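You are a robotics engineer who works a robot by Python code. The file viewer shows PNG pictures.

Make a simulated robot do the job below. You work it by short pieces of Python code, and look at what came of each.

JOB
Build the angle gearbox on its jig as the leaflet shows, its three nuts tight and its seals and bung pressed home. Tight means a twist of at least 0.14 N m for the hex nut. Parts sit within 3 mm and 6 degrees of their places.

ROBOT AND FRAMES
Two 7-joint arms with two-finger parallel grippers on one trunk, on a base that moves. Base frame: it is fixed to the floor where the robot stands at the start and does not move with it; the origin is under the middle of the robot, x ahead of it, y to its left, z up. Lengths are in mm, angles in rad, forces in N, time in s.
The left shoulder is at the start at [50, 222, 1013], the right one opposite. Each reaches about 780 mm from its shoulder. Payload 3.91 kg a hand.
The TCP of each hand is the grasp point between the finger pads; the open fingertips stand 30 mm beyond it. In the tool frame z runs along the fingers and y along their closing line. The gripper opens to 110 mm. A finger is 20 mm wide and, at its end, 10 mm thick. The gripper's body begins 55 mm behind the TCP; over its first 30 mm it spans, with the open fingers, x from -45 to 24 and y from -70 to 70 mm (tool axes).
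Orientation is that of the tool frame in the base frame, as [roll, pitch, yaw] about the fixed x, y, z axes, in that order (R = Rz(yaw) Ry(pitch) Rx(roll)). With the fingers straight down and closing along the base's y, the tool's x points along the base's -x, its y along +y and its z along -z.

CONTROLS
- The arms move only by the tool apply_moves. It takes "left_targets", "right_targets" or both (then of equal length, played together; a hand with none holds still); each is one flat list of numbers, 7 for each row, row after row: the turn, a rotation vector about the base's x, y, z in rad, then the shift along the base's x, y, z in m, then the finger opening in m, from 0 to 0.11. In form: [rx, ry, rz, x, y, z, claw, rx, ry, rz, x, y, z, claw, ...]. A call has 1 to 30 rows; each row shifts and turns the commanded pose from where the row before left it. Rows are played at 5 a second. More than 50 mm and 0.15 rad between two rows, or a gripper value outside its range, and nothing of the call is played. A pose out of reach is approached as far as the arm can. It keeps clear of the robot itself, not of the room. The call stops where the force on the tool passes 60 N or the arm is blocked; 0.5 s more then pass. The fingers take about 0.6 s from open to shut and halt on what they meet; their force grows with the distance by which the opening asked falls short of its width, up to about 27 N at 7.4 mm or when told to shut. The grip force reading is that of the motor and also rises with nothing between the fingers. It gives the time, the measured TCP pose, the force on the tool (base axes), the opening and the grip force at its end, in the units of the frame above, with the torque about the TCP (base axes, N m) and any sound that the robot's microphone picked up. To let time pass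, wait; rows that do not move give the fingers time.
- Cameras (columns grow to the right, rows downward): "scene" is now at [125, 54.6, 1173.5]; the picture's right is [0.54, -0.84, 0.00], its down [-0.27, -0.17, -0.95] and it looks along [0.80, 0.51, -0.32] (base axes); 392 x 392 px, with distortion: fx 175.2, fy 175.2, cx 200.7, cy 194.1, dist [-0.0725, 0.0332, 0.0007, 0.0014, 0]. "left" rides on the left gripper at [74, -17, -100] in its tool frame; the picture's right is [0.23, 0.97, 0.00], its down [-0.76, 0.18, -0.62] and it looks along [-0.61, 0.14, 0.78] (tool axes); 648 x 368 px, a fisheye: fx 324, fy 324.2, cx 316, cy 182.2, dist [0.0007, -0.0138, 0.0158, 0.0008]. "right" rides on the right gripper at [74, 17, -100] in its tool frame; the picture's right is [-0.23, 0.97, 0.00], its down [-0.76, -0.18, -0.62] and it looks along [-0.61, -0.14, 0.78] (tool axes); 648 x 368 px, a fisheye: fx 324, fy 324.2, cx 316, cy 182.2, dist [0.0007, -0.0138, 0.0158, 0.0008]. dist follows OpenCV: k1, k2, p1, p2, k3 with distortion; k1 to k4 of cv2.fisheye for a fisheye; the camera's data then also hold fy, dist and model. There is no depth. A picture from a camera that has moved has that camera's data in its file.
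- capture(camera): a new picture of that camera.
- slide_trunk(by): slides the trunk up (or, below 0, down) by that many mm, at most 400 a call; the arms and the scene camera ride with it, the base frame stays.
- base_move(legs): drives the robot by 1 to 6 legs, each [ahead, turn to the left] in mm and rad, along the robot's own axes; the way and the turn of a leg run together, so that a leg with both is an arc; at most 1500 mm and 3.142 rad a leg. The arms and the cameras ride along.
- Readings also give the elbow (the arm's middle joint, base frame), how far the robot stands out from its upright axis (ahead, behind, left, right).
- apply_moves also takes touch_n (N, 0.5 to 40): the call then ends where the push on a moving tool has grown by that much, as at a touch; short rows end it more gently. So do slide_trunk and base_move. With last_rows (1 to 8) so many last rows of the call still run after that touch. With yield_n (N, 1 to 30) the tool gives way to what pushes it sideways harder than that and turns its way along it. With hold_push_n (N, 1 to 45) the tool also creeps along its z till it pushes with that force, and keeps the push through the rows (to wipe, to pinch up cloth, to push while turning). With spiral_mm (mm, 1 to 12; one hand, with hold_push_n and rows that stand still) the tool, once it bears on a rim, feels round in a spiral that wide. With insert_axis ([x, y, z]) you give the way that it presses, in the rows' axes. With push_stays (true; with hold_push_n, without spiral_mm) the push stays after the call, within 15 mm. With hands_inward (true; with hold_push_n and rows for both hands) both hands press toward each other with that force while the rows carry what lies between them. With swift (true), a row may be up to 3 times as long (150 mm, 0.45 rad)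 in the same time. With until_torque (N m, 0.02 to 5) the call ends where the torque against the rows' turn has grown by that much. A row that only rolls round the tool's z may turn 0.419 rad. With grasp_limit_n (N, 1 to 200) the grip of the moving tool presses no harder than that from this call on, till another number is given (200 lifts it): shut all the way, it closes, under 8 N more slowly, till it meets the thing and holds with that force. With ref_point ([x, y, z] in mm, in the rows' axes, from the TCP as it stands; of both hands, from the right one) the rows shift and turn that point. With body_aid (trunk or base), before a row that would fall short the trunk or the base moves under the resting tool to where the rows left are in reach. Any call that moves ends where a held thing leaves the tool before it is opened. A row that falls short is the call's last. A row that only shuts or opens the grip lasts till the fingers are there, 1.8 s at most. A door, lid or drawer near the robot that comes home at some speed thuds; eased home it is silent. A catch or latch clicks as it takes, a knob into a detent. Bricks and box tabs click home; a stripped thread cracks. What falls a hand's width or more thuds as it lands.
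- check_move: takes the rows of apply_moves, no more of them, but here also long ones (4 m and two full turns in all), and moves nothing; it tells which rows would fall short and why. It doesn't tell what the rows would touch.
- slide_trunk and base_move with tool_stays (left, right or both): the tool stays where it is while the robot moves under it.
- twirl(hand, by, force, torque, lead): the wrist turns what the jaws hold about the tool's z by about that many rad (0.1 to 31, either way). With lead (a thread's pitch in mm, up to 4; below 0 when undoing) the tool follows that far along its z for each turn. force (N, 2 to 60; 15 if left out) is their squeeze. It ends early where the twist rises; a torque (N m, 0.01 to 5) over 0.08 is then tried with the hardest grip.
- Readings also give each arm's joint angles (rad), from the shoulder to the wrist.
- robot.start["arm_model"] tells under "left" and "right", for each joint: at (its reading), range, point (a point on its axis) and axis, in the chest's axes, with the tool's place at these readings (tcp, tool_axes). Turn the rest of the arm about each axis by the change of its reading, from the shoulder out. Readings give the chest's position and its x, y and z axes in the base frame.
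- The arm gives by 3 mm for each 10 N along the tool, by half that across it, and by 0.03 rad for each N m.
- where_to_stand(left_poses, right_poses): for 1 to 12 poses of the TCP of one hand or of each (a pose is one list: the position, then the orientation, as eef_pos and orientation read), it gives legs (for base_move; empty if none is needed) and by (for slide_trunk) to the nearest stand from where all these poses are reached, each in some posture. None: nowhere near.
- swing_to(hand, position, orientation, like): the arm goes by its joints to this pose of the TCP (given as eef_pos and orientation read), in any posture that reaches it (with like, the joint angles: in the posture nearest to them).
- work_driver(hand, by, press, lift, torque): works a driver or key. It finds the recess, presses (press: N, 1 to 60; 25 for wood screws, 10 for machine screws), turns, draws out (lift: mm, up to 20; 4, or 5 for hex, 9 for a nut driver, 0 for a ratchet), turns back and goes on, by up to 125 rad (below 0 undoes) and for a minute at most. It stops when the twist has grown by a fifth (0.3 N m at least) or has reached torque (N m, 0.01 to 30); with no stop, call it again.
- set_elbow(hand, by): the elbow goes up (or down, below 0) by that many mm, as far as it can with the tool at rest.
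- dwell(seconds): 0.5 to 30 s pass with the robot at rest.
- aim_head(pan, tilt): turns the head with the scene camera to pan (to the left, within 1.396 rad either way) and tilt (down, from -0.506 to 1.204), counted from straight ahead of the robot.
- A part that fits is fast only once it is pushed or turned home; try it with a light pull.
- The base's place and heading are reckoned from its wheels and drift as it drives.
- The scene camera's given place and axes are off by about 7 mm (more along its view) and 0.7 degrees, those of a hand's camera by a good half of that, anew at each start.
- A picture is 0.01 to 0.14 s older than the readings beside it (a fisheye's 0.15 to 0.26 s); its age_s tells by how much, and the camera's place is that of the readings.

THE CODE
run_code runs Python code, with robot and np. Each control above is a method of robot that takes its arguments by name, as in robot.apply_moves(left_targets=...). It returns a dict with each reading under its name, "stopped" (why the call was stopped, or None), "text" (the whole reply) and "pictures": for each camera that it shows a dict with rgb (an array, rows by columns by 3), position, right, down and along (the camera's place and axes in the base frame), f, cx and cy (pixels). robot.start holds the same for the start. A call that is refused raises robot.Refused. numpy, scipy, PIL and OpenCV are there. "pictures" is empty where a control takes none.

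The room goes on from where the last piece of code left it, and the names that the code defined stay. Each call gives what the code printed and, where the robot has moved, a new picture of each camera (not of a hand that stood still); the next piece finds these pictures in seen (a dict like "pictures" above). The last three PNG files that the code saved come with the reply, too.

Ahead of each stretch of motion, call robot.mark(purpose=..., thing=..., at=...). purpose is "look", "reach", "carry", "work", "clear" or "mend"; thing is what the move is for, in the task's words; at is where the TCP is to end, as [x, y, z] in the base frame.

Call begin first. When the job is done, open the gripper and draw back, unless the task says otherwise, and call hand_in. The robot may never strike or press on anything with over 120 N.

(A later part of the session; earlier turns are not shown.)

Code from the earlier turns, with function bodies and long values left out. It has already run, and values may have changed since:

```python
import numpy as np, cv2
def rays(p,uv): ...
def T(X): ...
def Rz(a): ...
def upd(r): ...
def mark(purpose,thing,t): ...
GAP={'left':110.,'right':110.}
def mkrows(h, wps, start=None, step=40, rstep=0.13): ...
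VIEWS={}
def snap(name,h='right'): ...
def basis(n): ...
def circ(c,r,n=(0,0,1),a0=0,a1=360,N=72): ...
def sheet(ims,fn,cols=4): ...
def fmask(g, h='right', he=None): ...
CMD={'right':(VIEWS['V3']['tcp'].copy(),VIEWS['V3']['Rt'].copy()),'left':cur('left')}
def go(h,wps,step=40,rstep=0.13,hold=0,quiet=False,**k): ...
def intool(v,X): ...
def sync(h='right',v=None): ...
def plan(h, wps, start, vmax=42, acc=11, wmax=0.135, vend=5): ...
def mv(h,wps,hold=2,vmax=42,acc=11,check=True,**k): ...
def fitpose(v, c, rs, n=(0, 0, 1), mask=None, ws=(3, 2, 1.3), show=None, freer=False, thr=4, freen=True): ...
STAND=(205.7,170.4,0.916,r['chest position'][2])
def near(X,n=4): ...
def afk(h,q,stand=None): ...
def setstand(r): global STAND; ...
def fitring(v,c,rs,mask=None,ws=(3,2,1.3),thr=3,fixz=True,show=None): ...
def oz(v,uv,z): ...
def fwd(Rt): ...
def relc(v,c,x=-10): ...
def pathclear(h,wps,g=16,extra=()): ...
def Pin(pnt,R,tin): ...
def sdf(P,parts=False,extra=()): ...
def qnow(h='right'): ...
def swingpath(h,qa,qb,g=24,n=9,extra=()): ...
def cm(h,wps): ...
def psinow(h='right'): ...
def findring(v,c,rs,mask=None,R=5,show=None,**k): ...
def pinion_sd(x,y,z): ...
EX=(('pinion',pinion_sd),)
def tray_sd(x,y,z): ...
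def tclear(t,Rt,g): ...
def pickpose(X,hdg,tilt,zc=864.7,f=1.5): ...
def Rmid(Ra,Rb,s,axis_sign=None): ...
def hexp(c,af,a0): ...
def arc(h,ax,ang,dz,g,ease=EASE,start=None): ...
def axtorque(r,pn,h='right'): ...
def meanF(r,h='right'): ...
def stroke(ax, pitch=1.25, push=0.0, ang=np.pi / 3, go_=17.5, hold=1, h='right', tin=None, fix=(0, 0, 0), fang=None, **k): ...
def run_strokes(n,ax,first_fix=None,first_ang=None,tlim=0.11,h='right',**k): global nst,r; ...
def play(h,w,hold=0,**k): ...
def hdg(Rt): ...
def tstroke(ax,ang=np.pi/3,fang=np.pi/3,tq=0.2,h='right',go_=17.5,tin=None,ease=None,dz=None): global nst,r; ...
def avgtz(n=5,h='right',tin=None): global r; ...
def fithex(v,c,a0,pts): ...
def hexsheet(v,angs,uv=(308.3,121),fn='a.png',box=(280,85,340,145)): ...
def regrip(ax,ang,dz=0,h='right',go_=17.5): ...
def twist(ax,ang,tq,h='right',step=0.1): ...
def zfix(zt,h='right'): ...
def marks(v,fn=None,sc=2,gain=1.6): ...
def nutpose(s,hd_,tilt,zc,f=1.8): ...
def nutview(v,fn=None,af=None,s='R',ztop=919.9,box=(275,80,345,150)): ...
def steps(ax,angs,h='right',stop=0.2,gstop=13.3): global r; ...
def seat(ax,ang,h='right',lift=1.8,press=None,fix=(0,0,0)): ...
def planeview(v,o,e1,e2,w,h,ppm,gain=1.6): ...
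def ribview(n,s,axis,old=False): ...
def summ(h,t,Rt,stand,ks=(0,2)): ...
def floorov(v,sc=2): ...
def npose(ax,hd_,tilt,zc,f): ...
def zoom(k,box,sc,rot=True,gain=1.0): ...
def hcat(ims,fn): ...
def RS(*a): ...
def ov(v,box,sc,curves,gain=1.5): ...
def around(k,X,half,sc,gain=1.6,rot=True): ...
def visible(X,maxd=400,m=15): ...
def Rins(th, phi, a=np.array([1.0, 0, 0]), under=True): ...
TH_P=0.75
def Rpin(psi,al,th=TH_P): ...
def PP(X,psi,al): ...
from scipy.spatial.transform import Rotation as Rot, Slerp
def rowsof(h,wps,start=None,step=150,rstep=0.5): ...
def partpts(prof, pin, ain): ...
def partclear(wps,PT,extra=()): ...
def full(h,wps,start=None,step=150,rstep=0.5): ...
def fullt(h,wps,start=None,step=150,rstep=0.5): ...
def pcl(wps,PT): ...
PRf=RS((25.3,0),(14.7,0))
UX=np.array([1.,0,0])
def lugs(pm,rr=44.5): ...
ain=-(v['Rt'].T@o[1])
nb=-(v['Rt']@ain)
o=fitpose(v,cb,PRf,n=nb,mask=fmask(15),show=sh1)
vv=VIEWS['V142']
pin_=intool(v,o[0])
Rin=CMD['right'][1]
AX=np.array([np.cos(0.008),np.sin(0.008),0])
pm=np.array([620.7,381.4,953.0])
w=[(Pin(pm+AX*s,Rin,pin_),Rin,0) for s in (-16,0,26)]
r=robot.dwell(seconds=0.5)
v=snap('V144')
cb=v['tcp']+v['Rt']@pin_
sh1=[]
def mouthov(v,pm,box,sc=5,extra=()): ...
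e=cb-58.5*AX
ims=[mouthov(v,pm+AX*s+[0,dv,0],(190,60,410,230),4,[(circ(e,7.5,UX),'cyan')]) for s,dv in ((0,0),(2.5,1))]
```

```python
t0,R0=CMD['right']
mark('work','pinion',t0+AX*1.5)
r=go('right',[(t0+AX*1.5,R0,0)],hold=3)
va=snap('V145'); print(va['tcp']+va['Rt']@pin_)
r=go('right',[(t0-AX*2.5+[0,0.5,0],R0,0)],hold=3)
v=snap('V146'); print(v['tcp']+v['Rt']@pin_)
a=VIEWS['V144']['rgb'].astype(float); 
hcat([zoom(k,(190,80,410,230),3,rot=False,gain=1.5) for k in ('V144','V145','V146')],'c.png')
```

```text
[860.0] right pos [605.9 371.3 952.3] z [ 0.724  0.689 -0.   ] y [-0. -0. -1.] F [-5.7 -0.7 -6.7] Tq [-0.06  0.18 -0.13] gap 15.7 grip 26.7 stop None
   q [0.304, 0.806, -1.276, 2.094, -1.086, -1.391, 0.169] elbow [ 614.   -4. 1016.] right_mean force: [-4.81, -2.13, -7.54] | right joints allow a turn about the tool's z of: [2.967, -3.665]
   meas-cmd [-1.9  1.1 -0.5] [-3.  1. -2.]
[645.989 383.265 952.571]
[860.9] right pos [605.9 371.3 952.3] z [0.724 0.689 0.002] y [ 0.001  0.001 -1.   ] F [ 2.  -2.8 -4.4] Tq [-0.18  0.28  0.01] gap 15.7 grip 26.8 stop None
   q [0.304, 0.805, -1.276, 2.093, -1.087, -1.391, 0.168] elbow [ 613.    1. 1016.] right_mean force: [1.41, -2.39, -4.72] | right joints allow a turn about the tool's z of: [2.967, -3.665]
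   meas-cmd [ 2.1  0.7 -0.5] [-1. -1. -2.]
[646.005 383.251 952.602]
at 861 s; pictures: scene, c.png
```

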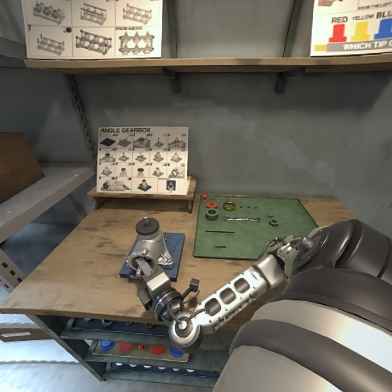

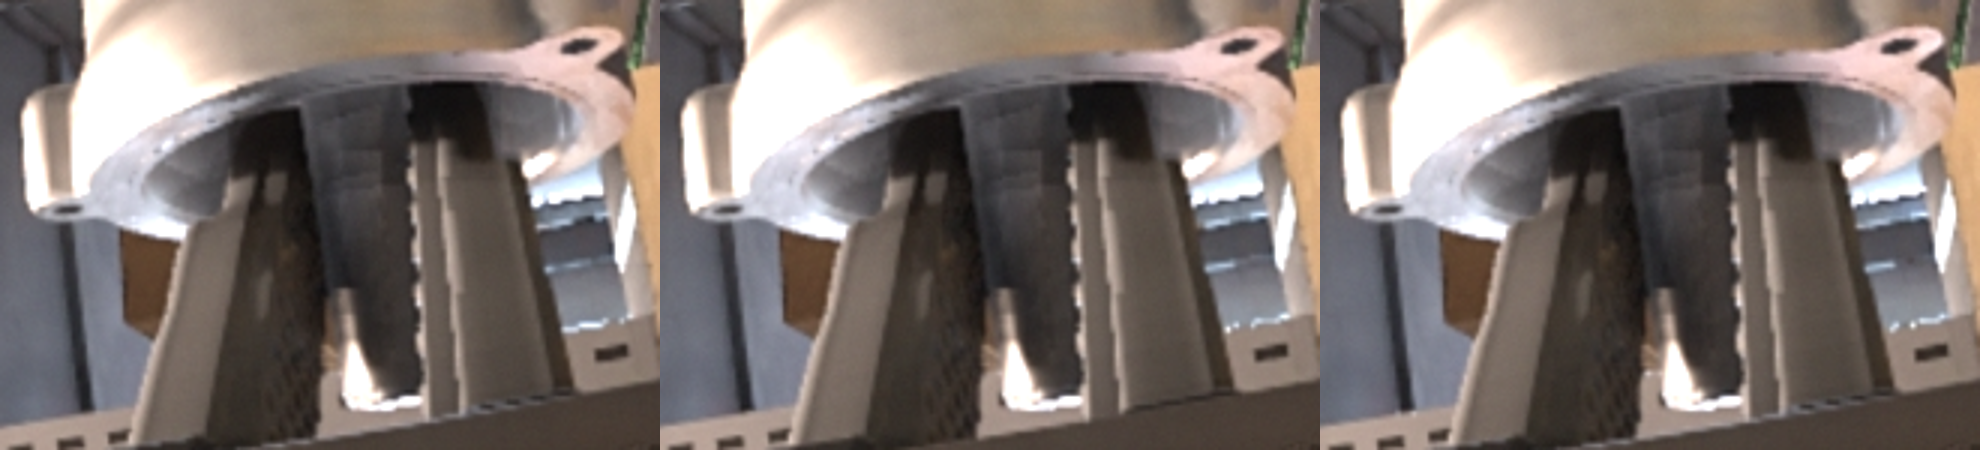

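```python
sync('right',v); t0,R0=CMD['right']
pm=np.array([620.8,382.3,952.7])
RG=np.array([1030.,99.4,877.5])
CN=np.array([10,0,29.5])
def PC(X,psi,al,g): R=Rpin(psi,al); return (Pin(X,R,CN),R,g)
print(t0+R0@CN)
def stand_sd(x,y,z): return np.maximum(np.hypot(x-949.5,y-185)-30,z-893)
def pshaft_sd(x,y,z): return np.maximum(np.hypot(y-382.3,z-952.7)-8.2,np.maximum(587-x,x-650))
print(EX)
w1=[(t0+[-20,-7,0],R0,21),(t0+[-34,-45,0],R0,24),PC([625,275,965],80,-88,40),PC([745,235,970],62,-72,60),PC([890,170,950],35,-28,76),PC(RG+[-14,-3,22],12,0,78)]
for t,R,g in w1: print(np.round(t),np.round(t-R[:,2]*190),summ('right',t,R,STAND,ks=(0,)))
EX2=(('stand',stand_sd),('pshaft',pshaft_sd)) if isinstance(EX[0],tuple) else (stand_sd,pshaft_sd)
pathclear('right',w1[:2],21,EX2); pathclear('right',w1,60,EX2)
print(fullt('right',plan('right',w1,CMD['right'])))
```

```text
[633.863 384.959 952.458]
(('pinion', <function pinion_sd at 0x7fcccbcbf4c0>),)
[586. 365. 952.] [448. 234. 952.] b0 psi1.4..2.5 m0.41 q4=2.1
[572. 327. 952.] [434. 196. 952.] b0 psi1.6..2.8 m0.33 q4=2.2
[595. 267. 966.] [436. 164. 971.] b0 psi1.8..3.1 m0.22 q4=2.3
[715. 236. 979.] [ 538.  184. 1022.] b0 psi1.0..2.5 m0.19 q4=2.3
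[872. 174. 975.] [ 728.  153. 1098.] b0 psi1.3..2.5 m0.53 q4=2.0
[1003.   94.  928.] [ 877.   67. 1067.] b0 psi1.0..3.1 m1.21 q4=1.3
clear [(-10.2, 'port', 'f1'), (9.3, 'port', 'f1')]
clear [(-10.2, 'port', 'f1'), (9.3, 'port', 'f1'), (22.2, 'lug', 'f1'), (48.5, 'bench', 'body'), (68.7, 'bench', 'f1'), (39.5, 'bench', 'f1')]
(23, 'every row is in reach')
at 861 s; pictures: scene
```

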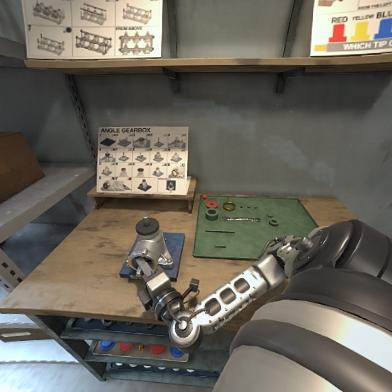

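```python
mark('clear','pinion',w1[1][0])
r=go('right',[(t0,R0,20.5)],hold=0,quiet=True)
mark('reach','brass ring',w1[-1][0])
r=mv('right',w1,hold=3,acc=8)
v=snap('V147')
```

```text
[867.7] right pos [1001.6   92.5  928.7] z [ 0.668  0.139 -0.731] y [-0.207  0.978 -0.003] F [-0.8  0.1 -0.7] Tq [-0.02 -0.   -0.02] gap 77.5 grip 0.1 stop None
   q [0.258, 1.435, -0.634, 1.307, 0.902, -0.588, 0.927] elbow [ 661.  -90. 1180.] right_mean force: [0.12, -0.02, 0.07] | right joints allow a turn about the tool's z of: [5.061, -4.014]
   meas-cmd [-1.9 -1.3  0.8] [-2. -2. -1.]
at 868 s; pictures: scene, right
```

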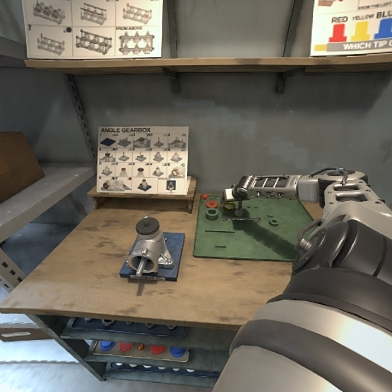

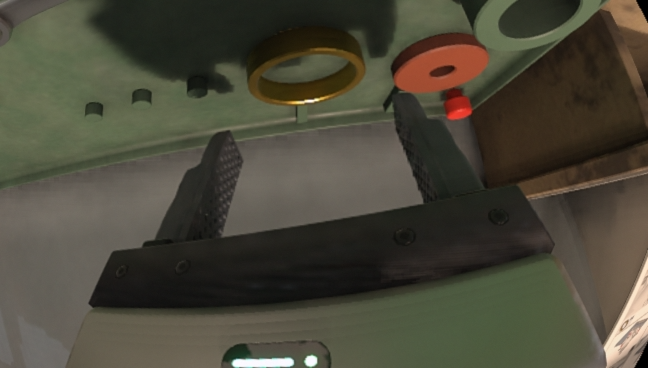

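```python
sh=[]
c=findring(v,oz(v,(306,77),877.5),RS((31.3,-0.3,(270,450)),(26.3,0,(90,270)),(26.3,-14,(300,420)),(31.4,-14,(120,240))),R=5,show=sh); print(c)
sh.append(ov(v,(240,15,375,115),7,[(circ(c,31.4),'red'),(circ(c-[0,0,14],31.4),'cyan'),(circ(c,26.3),'red'),(circ(c-[0,0,14],26.3),'cyan')],gain=2))
sheet(sh,'a.png',cols=2)
hcat([zoom(v,(240,15,375,115),6,gain=2),zoom(v,(380,25,500,125),6,gain=1.6)],'b.png')
print(basis(np.array([0,0,1.])))
```

```text
ring [1027.47   98.96  877.5 ] dr [ 0.18  0.03 -0.   -0.03] [46, 48, 0, 1] res 0.30
[1027.473   98.965  877.5  ]
(array([1., 0., 0.]), array([0., 1., 0.]))
at 868 s; pictures: a.png, b.png
```

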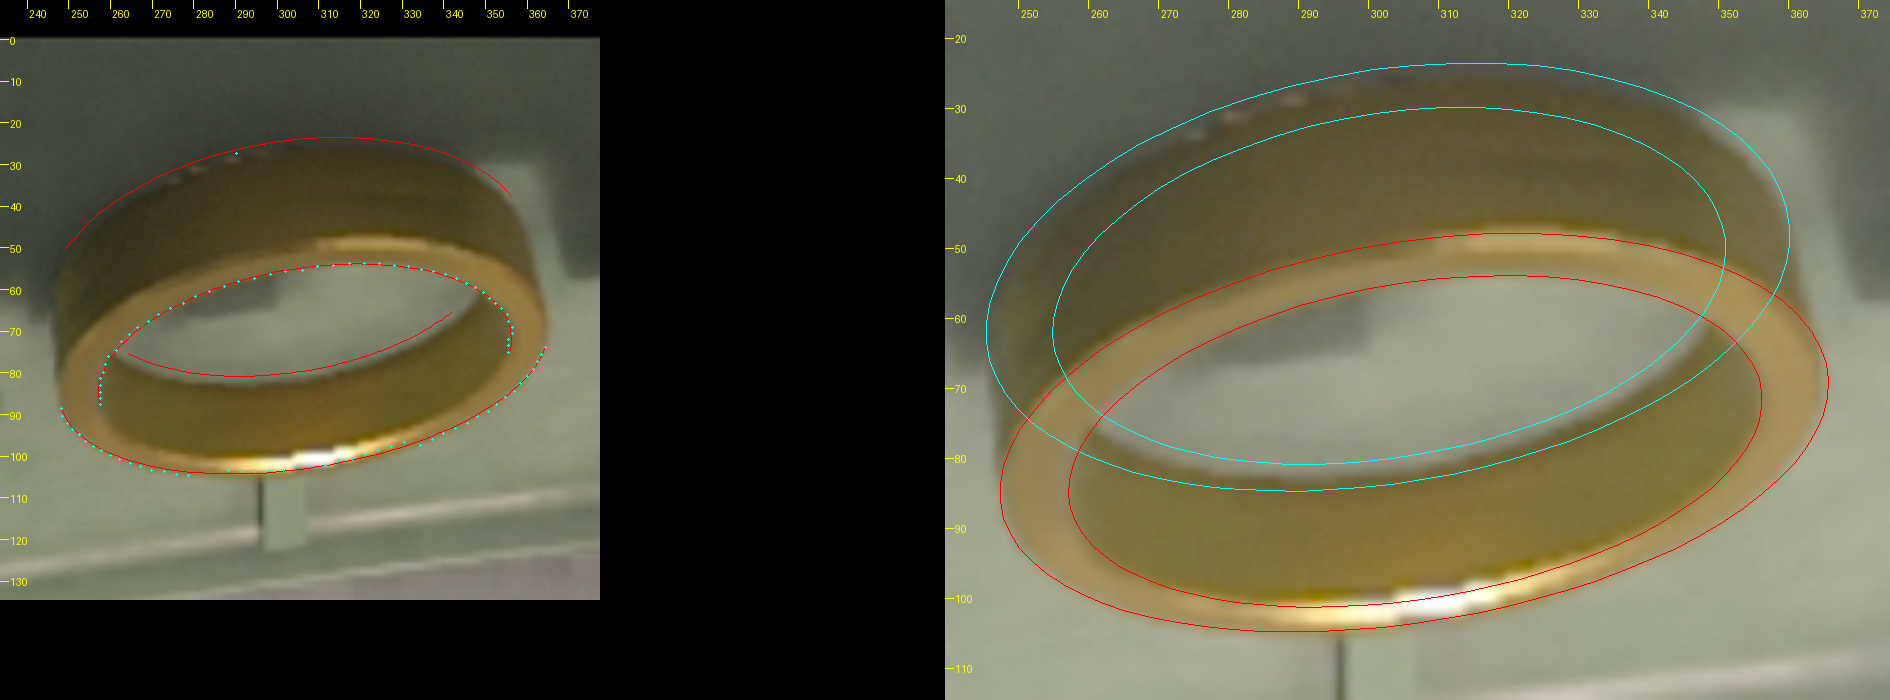

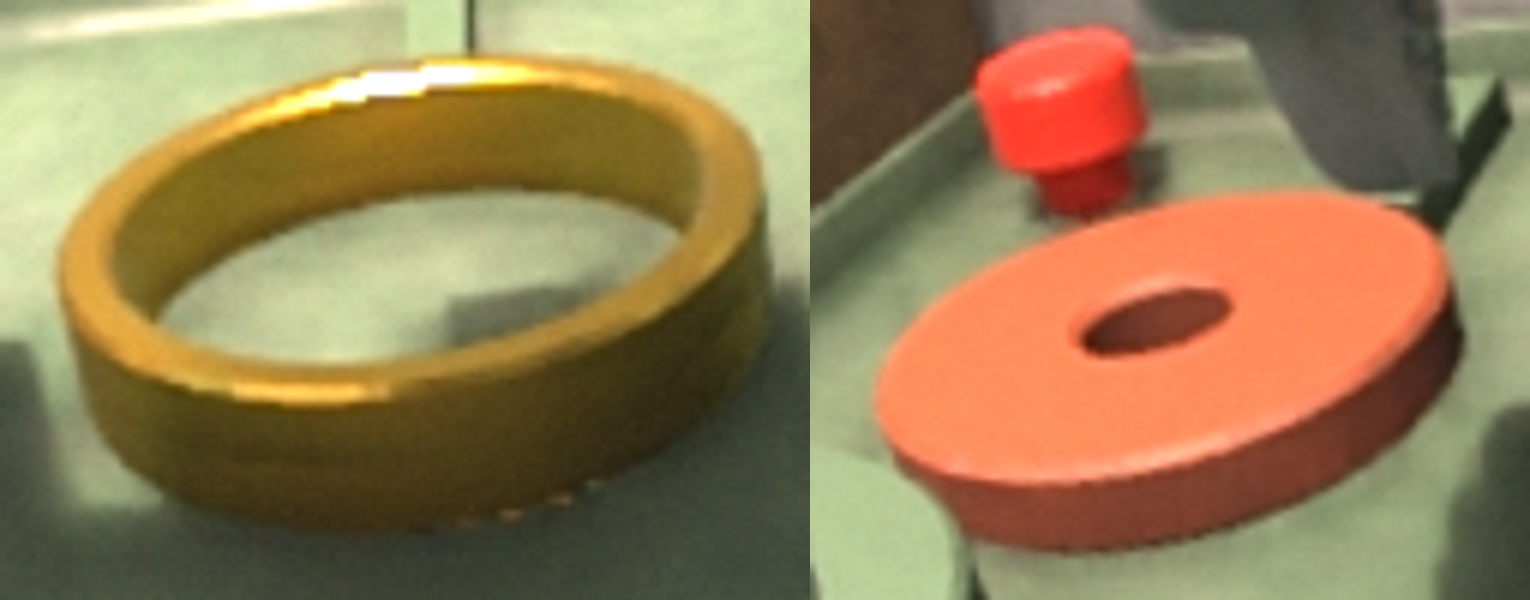

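```python
RR=RS((31.4,-0.3,(270,450)),(26.3,0,(90,270)),(26.3,-12.9,(300,420)),(31.3,-12.9,(120,240)))
o=fitpose(v,[1028.5,99,877],RR,freen=False); cR=o[0]
sync('right',v)
Rr=Rpin(12,0); fr=np.array([np.cos(np.radians(12)),np.sin(np.radians(12)),0])
t=Pin(cR-0.3*fr+[0,0,-4.8],Rr,CN)
mark('reach','brass ring',t)
r=mv('right',[(t+[-2,0,17],Rr,24),(t,Rr,24)],hold=2,vmax=12,acc=6)
v=snap('V148'); print(v['tcp']-t)
sh=[]
o=fitpose(v,cR,RR,freen=False,mask=fmask(24),show=sh); print(relc(v,o[0],x=10)); sheet(sh,'a.png',cols=1)
```

```text
pose [1027.28   98.89  877.69] [0. 0. 1.] [85, 90, 90, 24] res 0.28
[869.0] right pos [1014.8   95.7  901. ] z [ 0.668  0.139 -0.731] y [-0.207  0.978 -0.003] F [1.  0.  0.4] Tq [ 0.02  0.01 -0.03] gap 23.8 grip 0.0 stop None
   q [0.319, 1.312, -0.632, 1.162, 0.895, -0.571, 0.808] elbow [ 661.  -75. 1148.] right_mean force: [0.15, -0.39, -0.09] | right joints allow a turn about the tool's z of: [4.887, -4.014]
   meas-cmd [ 0.3 -0.5 -0.3] [-2. -2. -1.]
[ 0.683 -0.394 -0.972]
  pose [1027.81   99.83  876.89] [0. 0. 1.] [37, 53, 38, 9] res 0.29
corner [1027.71   98.35  871.93] fwd 0.40 lat 1.42 dz 4.95
[0.096 1.484 4.955]
at 869 s; pictures: scene, right, a.png
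```

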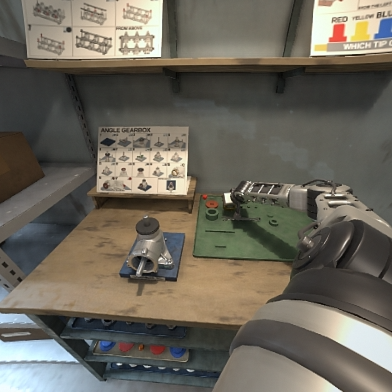

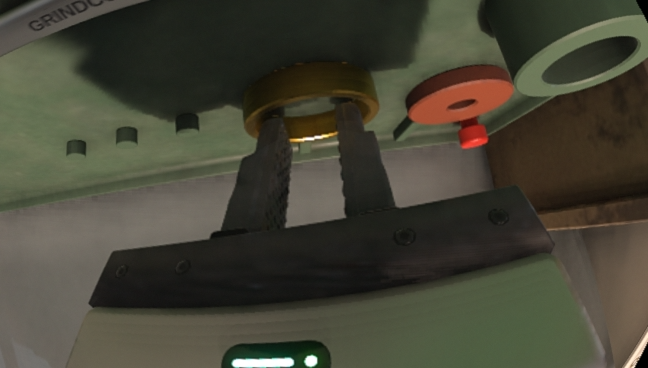

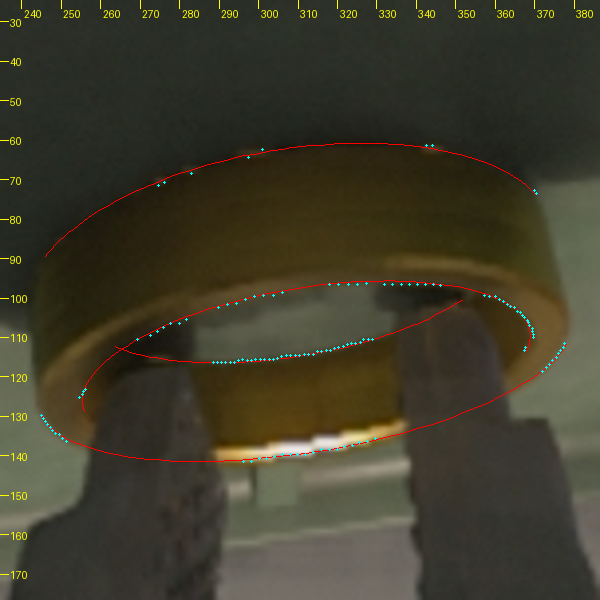

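```python
sync('right',v); t0,R0=CMD['right']
r=go('right',[(t0,R0,44)],hold=2)
mark('carry','brass ring',t0+[0,0,18])
r=mv('right',[(t0+[0,0,18],R0,44)],hold=2,vmax=12,acc=6)
v=snap('V149')
sh=[]
cb=v['tcp']+v['Rt']@(CN-4.9*np.array([np.sin(TH_P),0,np.cos(TH_P)]))
o=fitpose(v,cb,RR,mask=fmask(r['right_finger_gap']),show=sh); print(cb,o,relc(v,o[0],x=10)); sheet(sh,'a.png',cols=1)
```

```text
[874.6] right pos [1014.8   95.7  901.2] z [ 0.668  0.141 -0.731] y [-0.208  0.978 -0.001] F [-0.   0.2  0.7] Tq [ 0.07 -0.03  0.02] gap 36.3 grip 0.0 stop None
   q [0.318, 1.312, -0.632, 1.162, 0.897, -0.569, 0.808] elbow [ 661.  -75. 1148.] right_mean force: [0.11, -0.21, 0.33] | right joints allow a turn about the tool's z of: [4.887, -4.014]
   meas-cmd [-0.4 -0.1  0.9] [1. 0. 2.]
[875.9] right pos [1014.2   94.7  916.9] z [ 0.667  0.139 -0.732] y [-0.206  0.978 -0.002] F [ 0.1 -0.1 -1. ] Tq [-0.    0.02 -0.02] gap 36.3 grip 0.1 stop None
   q [0.316, 1.356, -0.621, 1.208, 0.922, -0.599, 0.813] elbow [ 660.  -80. 1159.] right_mean force: [-0.25, 0.25, -0.9] | right joints allow a turn about the tool's z of: [4.887, -3.84]
   meas-cmd [-1.  -1.  -1.4] [ 0.  2. -0.]
  pose [1027.58   98.12  895.1 ] [0.001 0.006 1.   ] [33, 40, 68, 84] res 0.20
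corner [1026.92   98.15  889.98] fwd 0.64 lat -0.18 dz 5.13
[1026.923   98.165  894.879] (array([1027.584,   98.12 ,  895.104]), array([0.001, 0.006, 1.   ])) [ 0.661 -0.032  5.125]
at 876 s; pictures: scene, right, a.png
```

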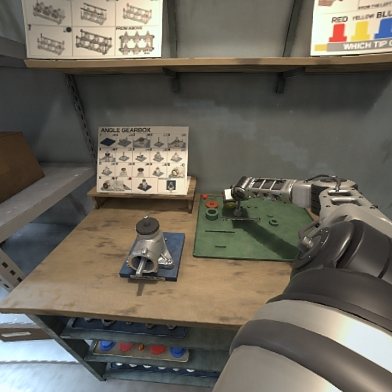

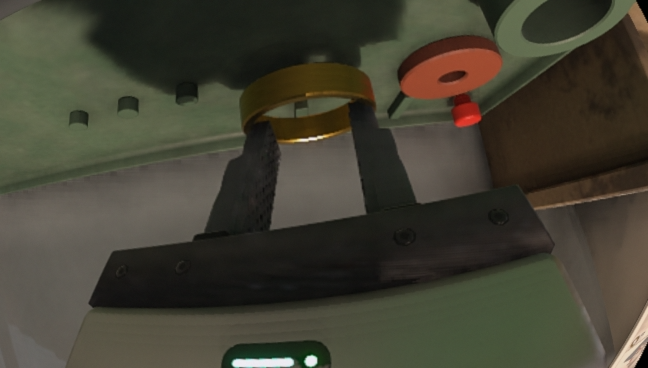

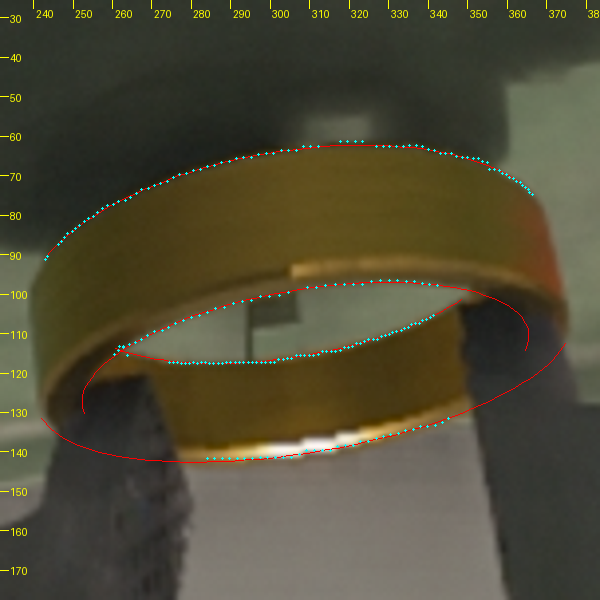

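```python
rin=intool(v,o[0]); rin[1]=0; ain=-(v['Rt'].T@o[1]); print(rin,ain)
sync('right',v)
def PX(X,psi,al,tin,g): R=Rpin(psi,al); return (Pin(X,R,tin),R,g)
RPT=partpts([(0,31.6),(13,31.6)],rin,ain)
ww=[PX([990,110,945],18,-4,rin,44),PX([880,185,975],44,-36,rin,44),PX([745,238,972],62,-78,rin,44),PX([605,285,968],68,-90,rin,44),PX([562,335,960],80,-90,rin,44),PX([566,381.9,952.7],90.4,-90,rin,44)]
partclear([CMD['right']]+ww,RPT,EX2); pathclear('right',ww,37,EX2)
pl=plan('right',ww,CMD['right'],vmax=34,acc=7); oo=fullt('right',pl); print(oo)
assert 'every row' in oo[1]
mark('carry','brass ring',ww[-1][0])
r=mv('right',ww,hold=3,vmax=34,acc=7)
v=snap('V150')
```

```text
[ 6.04   0.    26.185] [ 0.683 -0.003  0.73 ]
part clear [22.0, 69.8, 78.3, 28.7, 16.6, 41.6]
clear [(34.3, 'bench', 'f1'), (79.1, 'bench', 'f1'), (63.0, 'bench', 'body'), (44.4, 'port', 'f1'), (40.0, 'bench', 'body'), (32.7, 'bench', 'body')]
(27, 'every row is in reach')
[884.6] right pos [543.9 369.8 952.9] z [ 0.724  0.69  -0.006] y [-0.007 -0.001 -1.   ] F [-0.7 -0.1 -0.8] Tq [0.   0.03 0.  ] gap 31.8 grip 0.0 stop None
   q [0.126, 0.641, -1.213, 2.124, -1.237, -1.408, 0.019] elbow [563.  -4. 976.] right_mean force: [0.0, 0.33, -0.71] | right joints allow a turn about the tool's z of: [2.967, -3.142]
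   meas-cmd [1.1 1.5 0.2] [-1.  7.  5.]
at 885 s; pictures: scene, right
```

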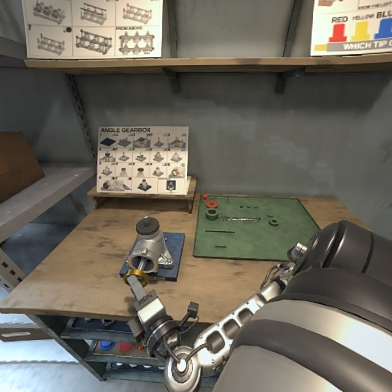

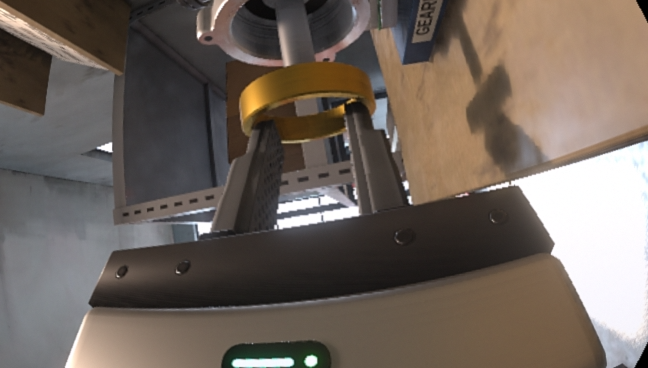

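```python
print(r['text'])
sh=[]
cb=v['tcp']+v['Rt']@rin; nb=-(v['Rt']@ain)
print(basis(nb))
RRh=RS((31.4,-0.3,(190,350)),(26.3,0,(10,170)),(26.3,-12.9,(210,330)),(31.3,-12.9,(30,150)))
o=fitpose(v,cb,RRh,n=nb,mask=fmask(34),show=sh); print(cb,nb,o)
hcat([sh[0],zoom('V149',(200,50,430,240),3,rot=False,gain=2),zoom('V150',(200,50,430,240),3,rot=False,gain=1.5)],'a.png')
ov(v,(190,0,400,120),6,[(circ(pm,33,UX),'red'),(circ(pm,41,UX),'yellow'),(circ(pm+25.2*AX,25.3,UX),'cyan'),(circ(pm-34.5*AX,8,UX),'cyan')],gain=1.5).save('b.png')
```

```text
clock: 884.6
left_eef_pos: [-119.6, 545.7, 1406.9]
left_orientation: [3.141, 0.001, -1.864]
left_wrist_force: [-0.3, 0.3, -0.8]
left_mean force: [-0.01, -0.32, 0.11]
left_wrist_torque: [-0.04, 0.03, 0.01]
left_finger_gap: 109.8
left_grip_force: 0.1
left_joint angles: [0.358, 2.531, 0.243, 1.646, 2.642, -1.993, 0.267]
left_elbow: [-245.5, 324.3, 1461.9]
right_eef_pos: [372.3, 542.2, 952.9]
right_orientation: [-1.577, 0.004, -0.437]
right_wrist_force: [-0.6, -0.3, -0.8]
right_mean force: [0.0, 0.33, -0.71]
right_wrist_torque: [-0.01, 0.03, 0.0]
right_finger_gap: 31.8
right_grip_force: 0.0
right_joint angles: [0.126, 0.641, -1.213, 2.124, -1.237, -1.408, 0.019]
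right_elbow: [526.3, 200.7, 976.4]
right joints allow a turn about the tool's z of: [2.967, -3.142]
trunk travel left (down, up): [-467.0, 16.0]
robot x, y, heading: [130.0, 229.5, 1.273]
stands out: [401.0, 293.0, 457.0, 452.0]
chest position: [130.6, 229.3, 1223.9]
chest axes: [[0.2894, 0.9572, -0.0001], [-0.9572, 0.2894, 0.0], [0.0001, 0.0001, 1.0]]
head pan, tilt: [-0.852, 0.55]
(array([-0.003,  0.   , -1.   ]), array([ 0.009, -1.   , -0.   ]))
  pose [567.62 384.66 952.79] [-1.    -0.001  0.006] [33, 41, 40, 86] res 0.24
[566.831 384.234 952.661] [-1.    -0.009  0.003] (array([567.622, 384.658, 952.793]), array([-1.   , -0.001,  0.006]))
at 885 s; pictures: a.png, b.png
```

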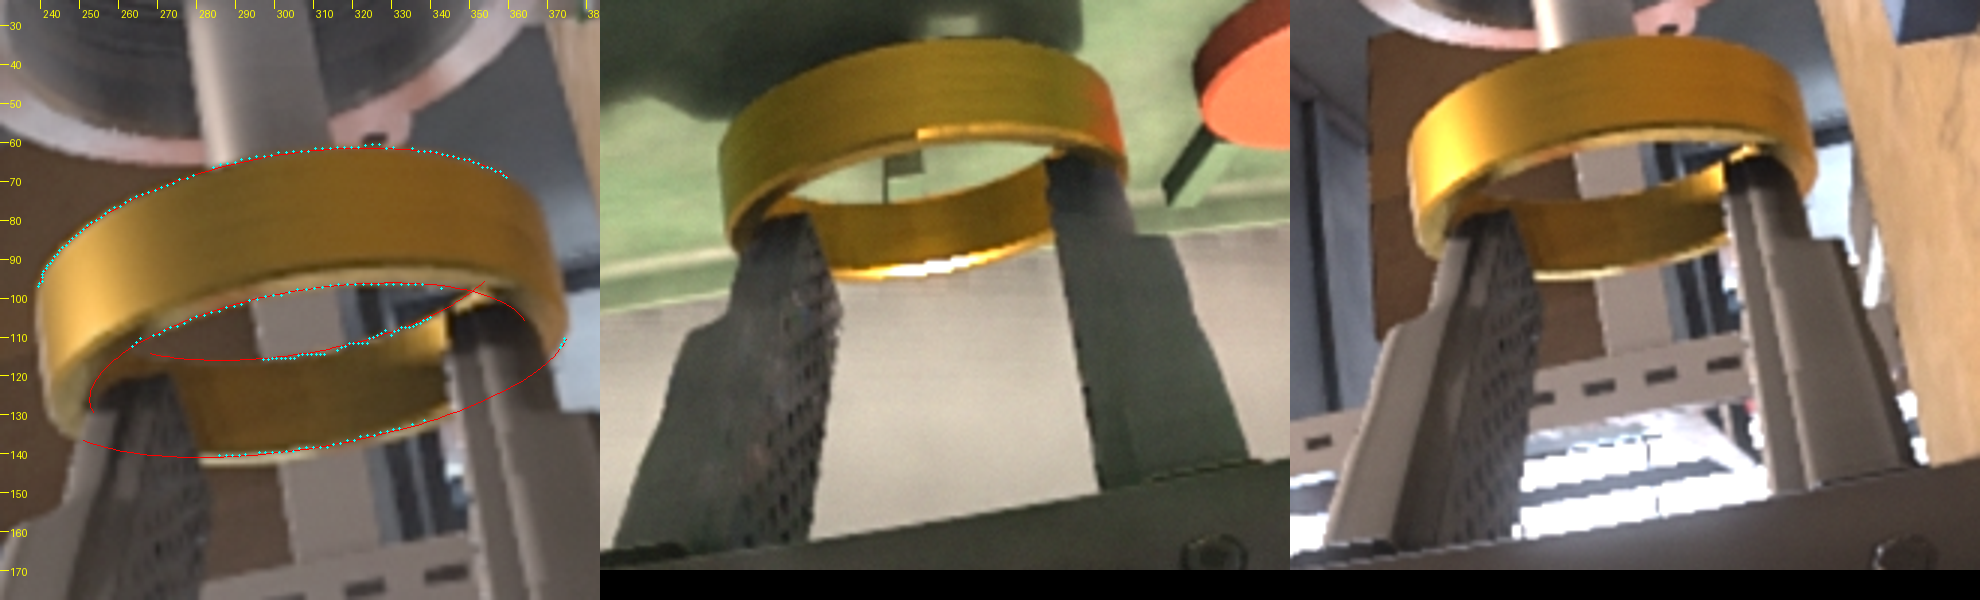

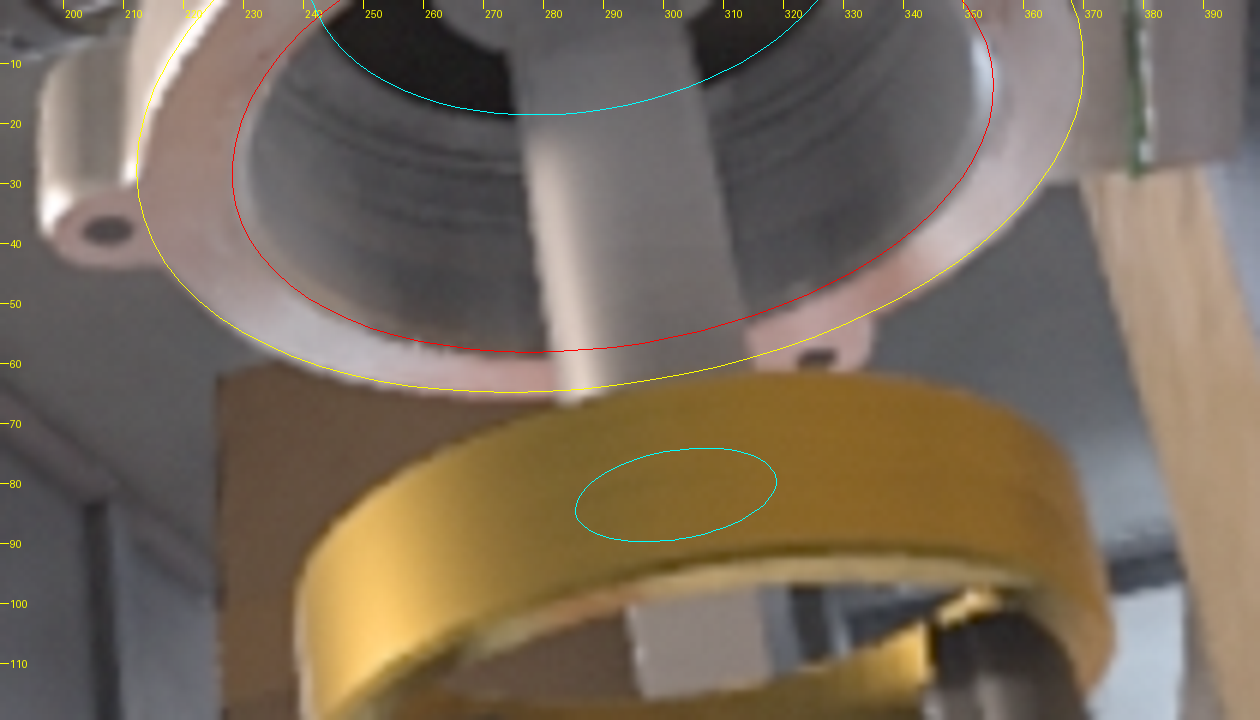

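```python
r=robot.dwell(seconds=0.5); upd(r); print(r['right_finger_gap'],r['right_grip_force'],r['clock'],GAP)
v=snap('V151')
hcat([zoom('V150',(200,50,430,240),3,rot=False,gain=1.5),zoom('V151',(200,50,430,240),3,rot=False,gain=1.5)],'a.png')
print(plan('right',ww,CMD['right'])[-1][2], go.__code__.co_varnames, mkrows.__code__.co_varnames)
```

```text
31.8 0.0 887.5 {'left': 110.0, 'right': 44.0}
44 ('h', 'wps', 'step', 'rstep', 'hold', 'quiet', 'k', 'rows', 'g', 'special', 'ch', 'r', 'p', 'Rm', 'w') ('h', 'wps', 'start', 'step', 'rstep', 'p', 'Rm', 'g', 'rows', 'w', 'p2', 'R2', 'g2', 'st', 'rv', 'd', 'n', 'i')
at 888 s; pictures: scene, a.png
```

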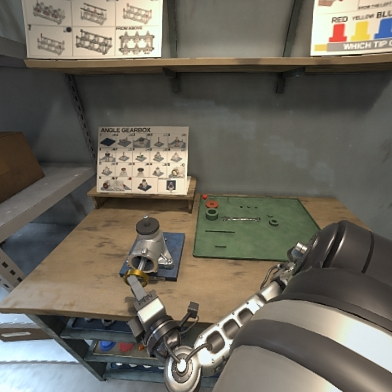

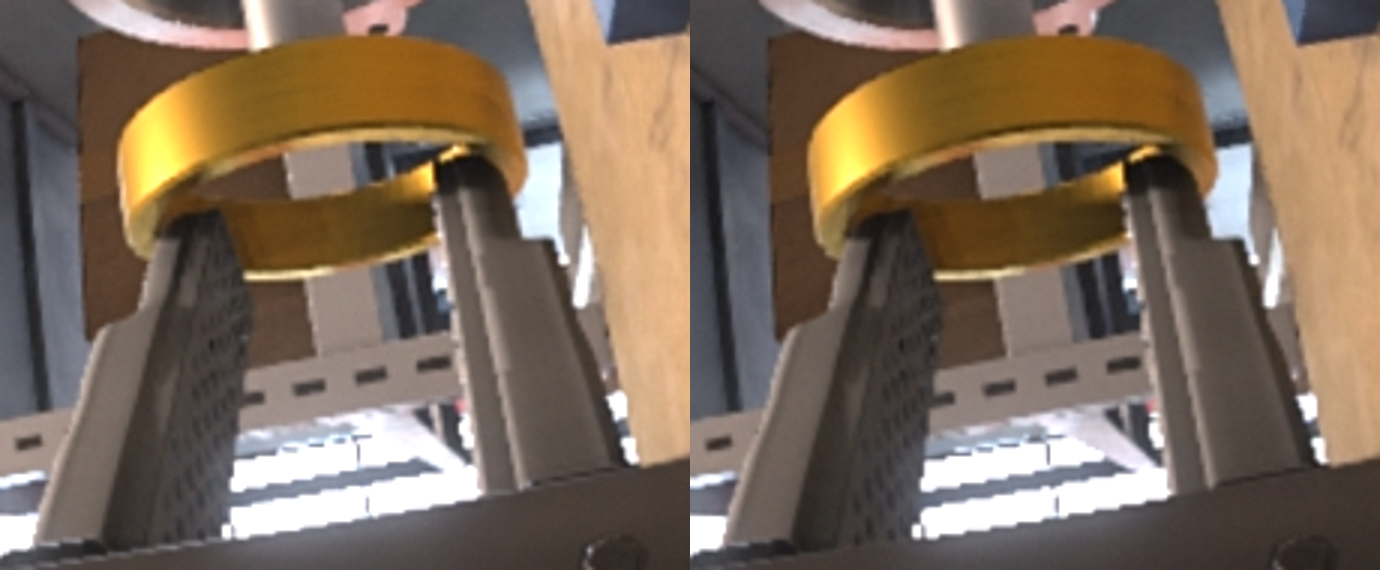

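```python
cb=v['tcp']+v['Rt']@rin; nb=-(v['Rt']@ain)
o=fitpose(v,cb,RRh,n=nb,mask=fmask(34))
rin=0.5*(rin+intool(v,o[0])); print(rin)
sync('right',v)
AX=np.array([np.cos(0.005),np.sin(0.005),0])
Rin=Rpin(90.3,-90); Rin=Rot.align_vectors([AX],[Rin@ain])[0].as_matrix()@Rin
mark('carry','brass ring',Pin(pm+AX*10,Rin,rin))
r=mv('right',[(Pin(pm-AX*20,Rin,rin),Rin,44)],hold=2,vmax=15,acc=6)
v=snap('V152')
cb=v['tcp']+v['Rt']@rin; nb=-(v['Rt']@ain); print(cb,nb)
sh=[]
MR=RS((41,0,(-50,-20)),(41,0,(150,200)),(41,0,(20,80)),(31.9,-1.3,(20,160)))
ov(v,(190,0,400,150),6,[(circ(pm,33,UX),'red'),(circ(pm,41,UX),'yellow'),(circ(cb+13*UX,31.4,UX),'cyan')],gain=1.5).save('a.png')
zoom(v,(190,0,400,150),6,rot=False,gain=1.5).save('c.png')
```

```text
pose [567.62 384.38 952.69] [-1.     0.     0.005] [31, 43, 39, 86] res 0.25
[ 6.172 -0.05  26.593]
[889.5] right pos [577.5 367.4 952. ] z [ 0.724  0.69  -0.006] y [-0.007 -0.001 -1.   ] F [-0.6  0.4 -0.3] Tq [-0.02  0.05  0.  ] gap 31.8 grip 0.0 stop None
   q [0.161, 0.726, -1.182, 2.124, -1.173, -1.368, 0.08] elbow [583. -10. 993.] right_mean force: [-0.08, 0.53, -0.82] | right joints allow a turn about the tool's z of: [2.967, -3.491]
   meas-cmd [ 0.3 -1.  -0.7] [-1.  4.  5.]
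[601.025 381.54  952.617] [-1.    -0.009  0.004]
at 890 s; pictures: scene, right, a.png, c.png
```

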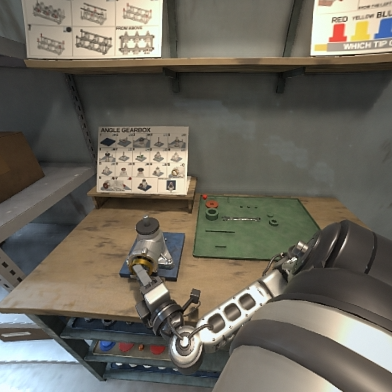

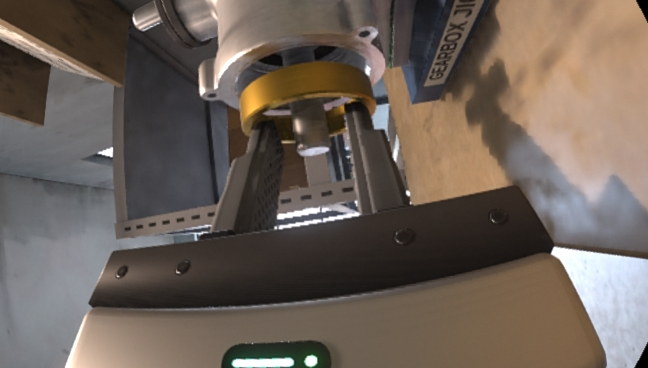

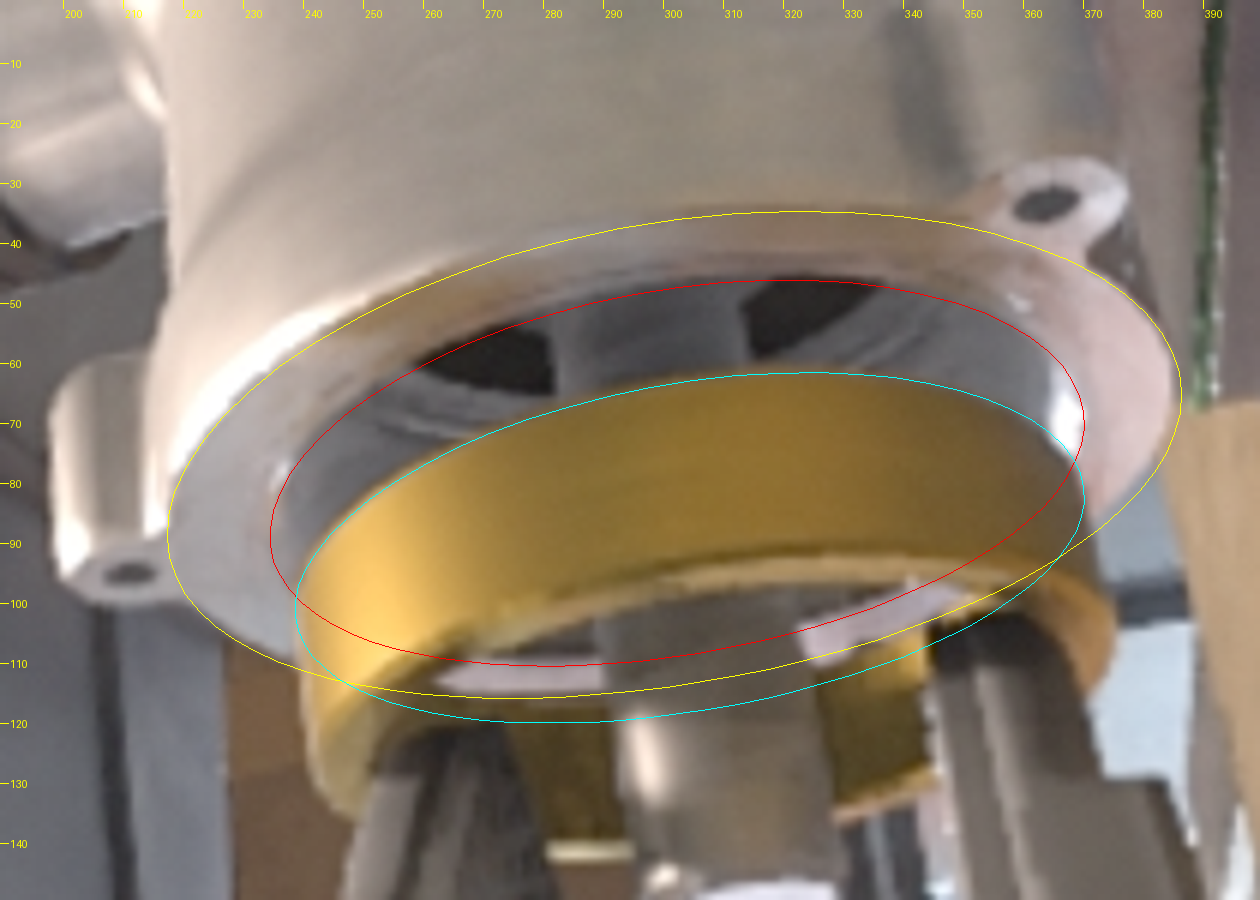

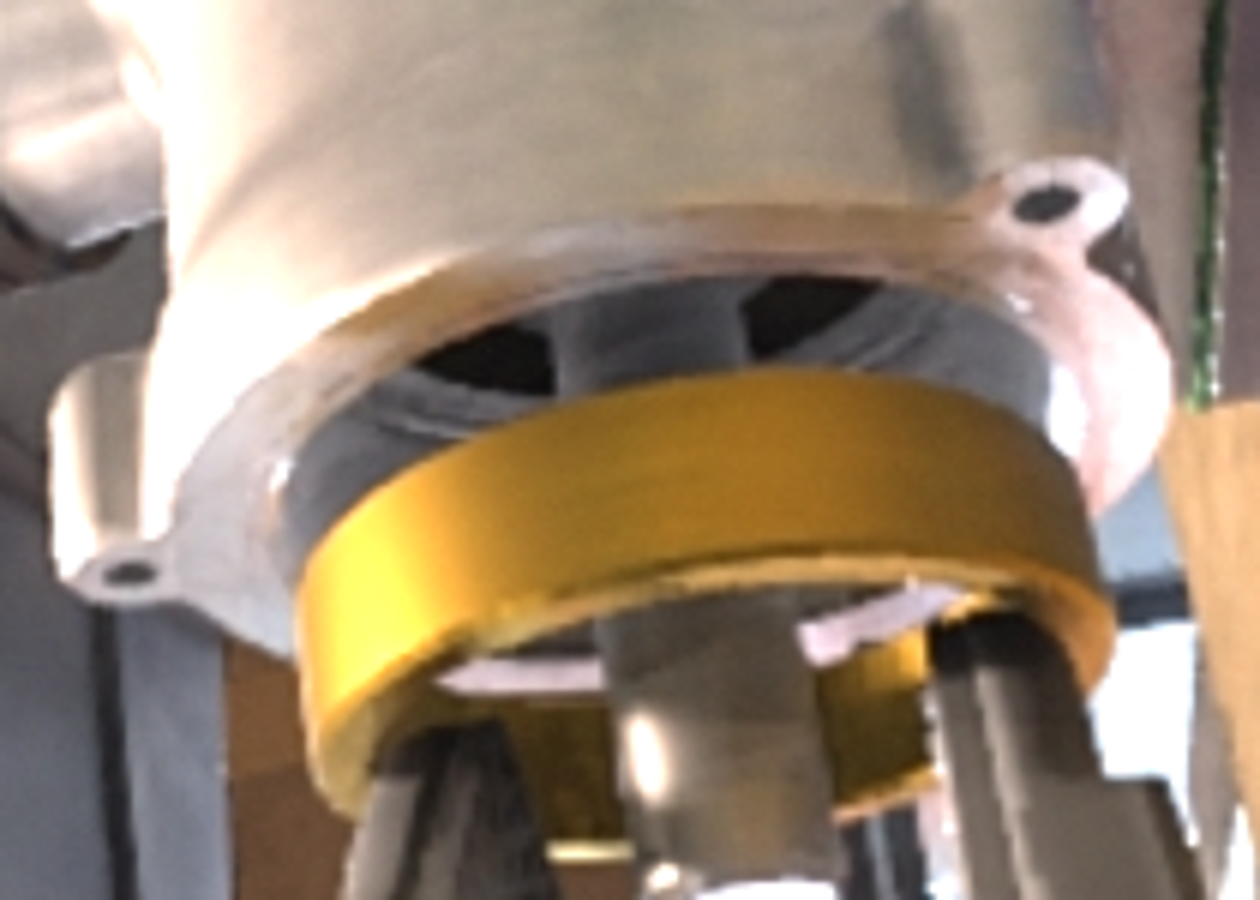

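```python
pm=np.array([621.1,382.3,953.0])
sync('right',v); Rin=CMD['right'][1]
w=[(Pin(pm+AX*s,Rin,rin),Rin,44) for s in (-16,0,12)]
r=go('right',w,step=3,hold=2,touch_n=4)
v=snap('V153'); cb=v['tcp']+v['Rt']@rin; print(cb,cb-pm)
ov(v,(190,50,420,200),6,[(circ(pm,33,UX),'red'),(circ(pm,41,UX),'yellow'),(circ(cb,26.3,UX),'cyan')],gain=1.8).save('a.png')
```

```text
[894.6] right pos [602.2 368.  952.7] z [ 0.725  0.689 -0.007] y [-0.007 -0.004 -1.   ] F [ 0.8  1.4 -3.3] Tq [-0.02  0.09  0.  ] gap 31.8 grip 0.0 stop stopped in row 11 (right hand): the force on the tool changed by as much as was asked; the commanded pose now lies on the row's line, as far along as the tool got
   q [0.178, 0.78, -1.14, 2.115, -1.122, -1.321, 0.117] elbow [ 596.  -15. 1005.] right joints allow a turn about the tool's z of: [3.142, -3.316] | stopped in row 11 (right hand): the force on the tool changed by as much as was asked; the commanded pose now lies on the row's line, as far along as the tool got
   meas-cmd [0. 0. 0.] [0. 0. 0.]
[626.232 382.169 952.818] [ 5.132 -0.131 -0.182]
at 895 s; pictures: scene, right, a.png
```

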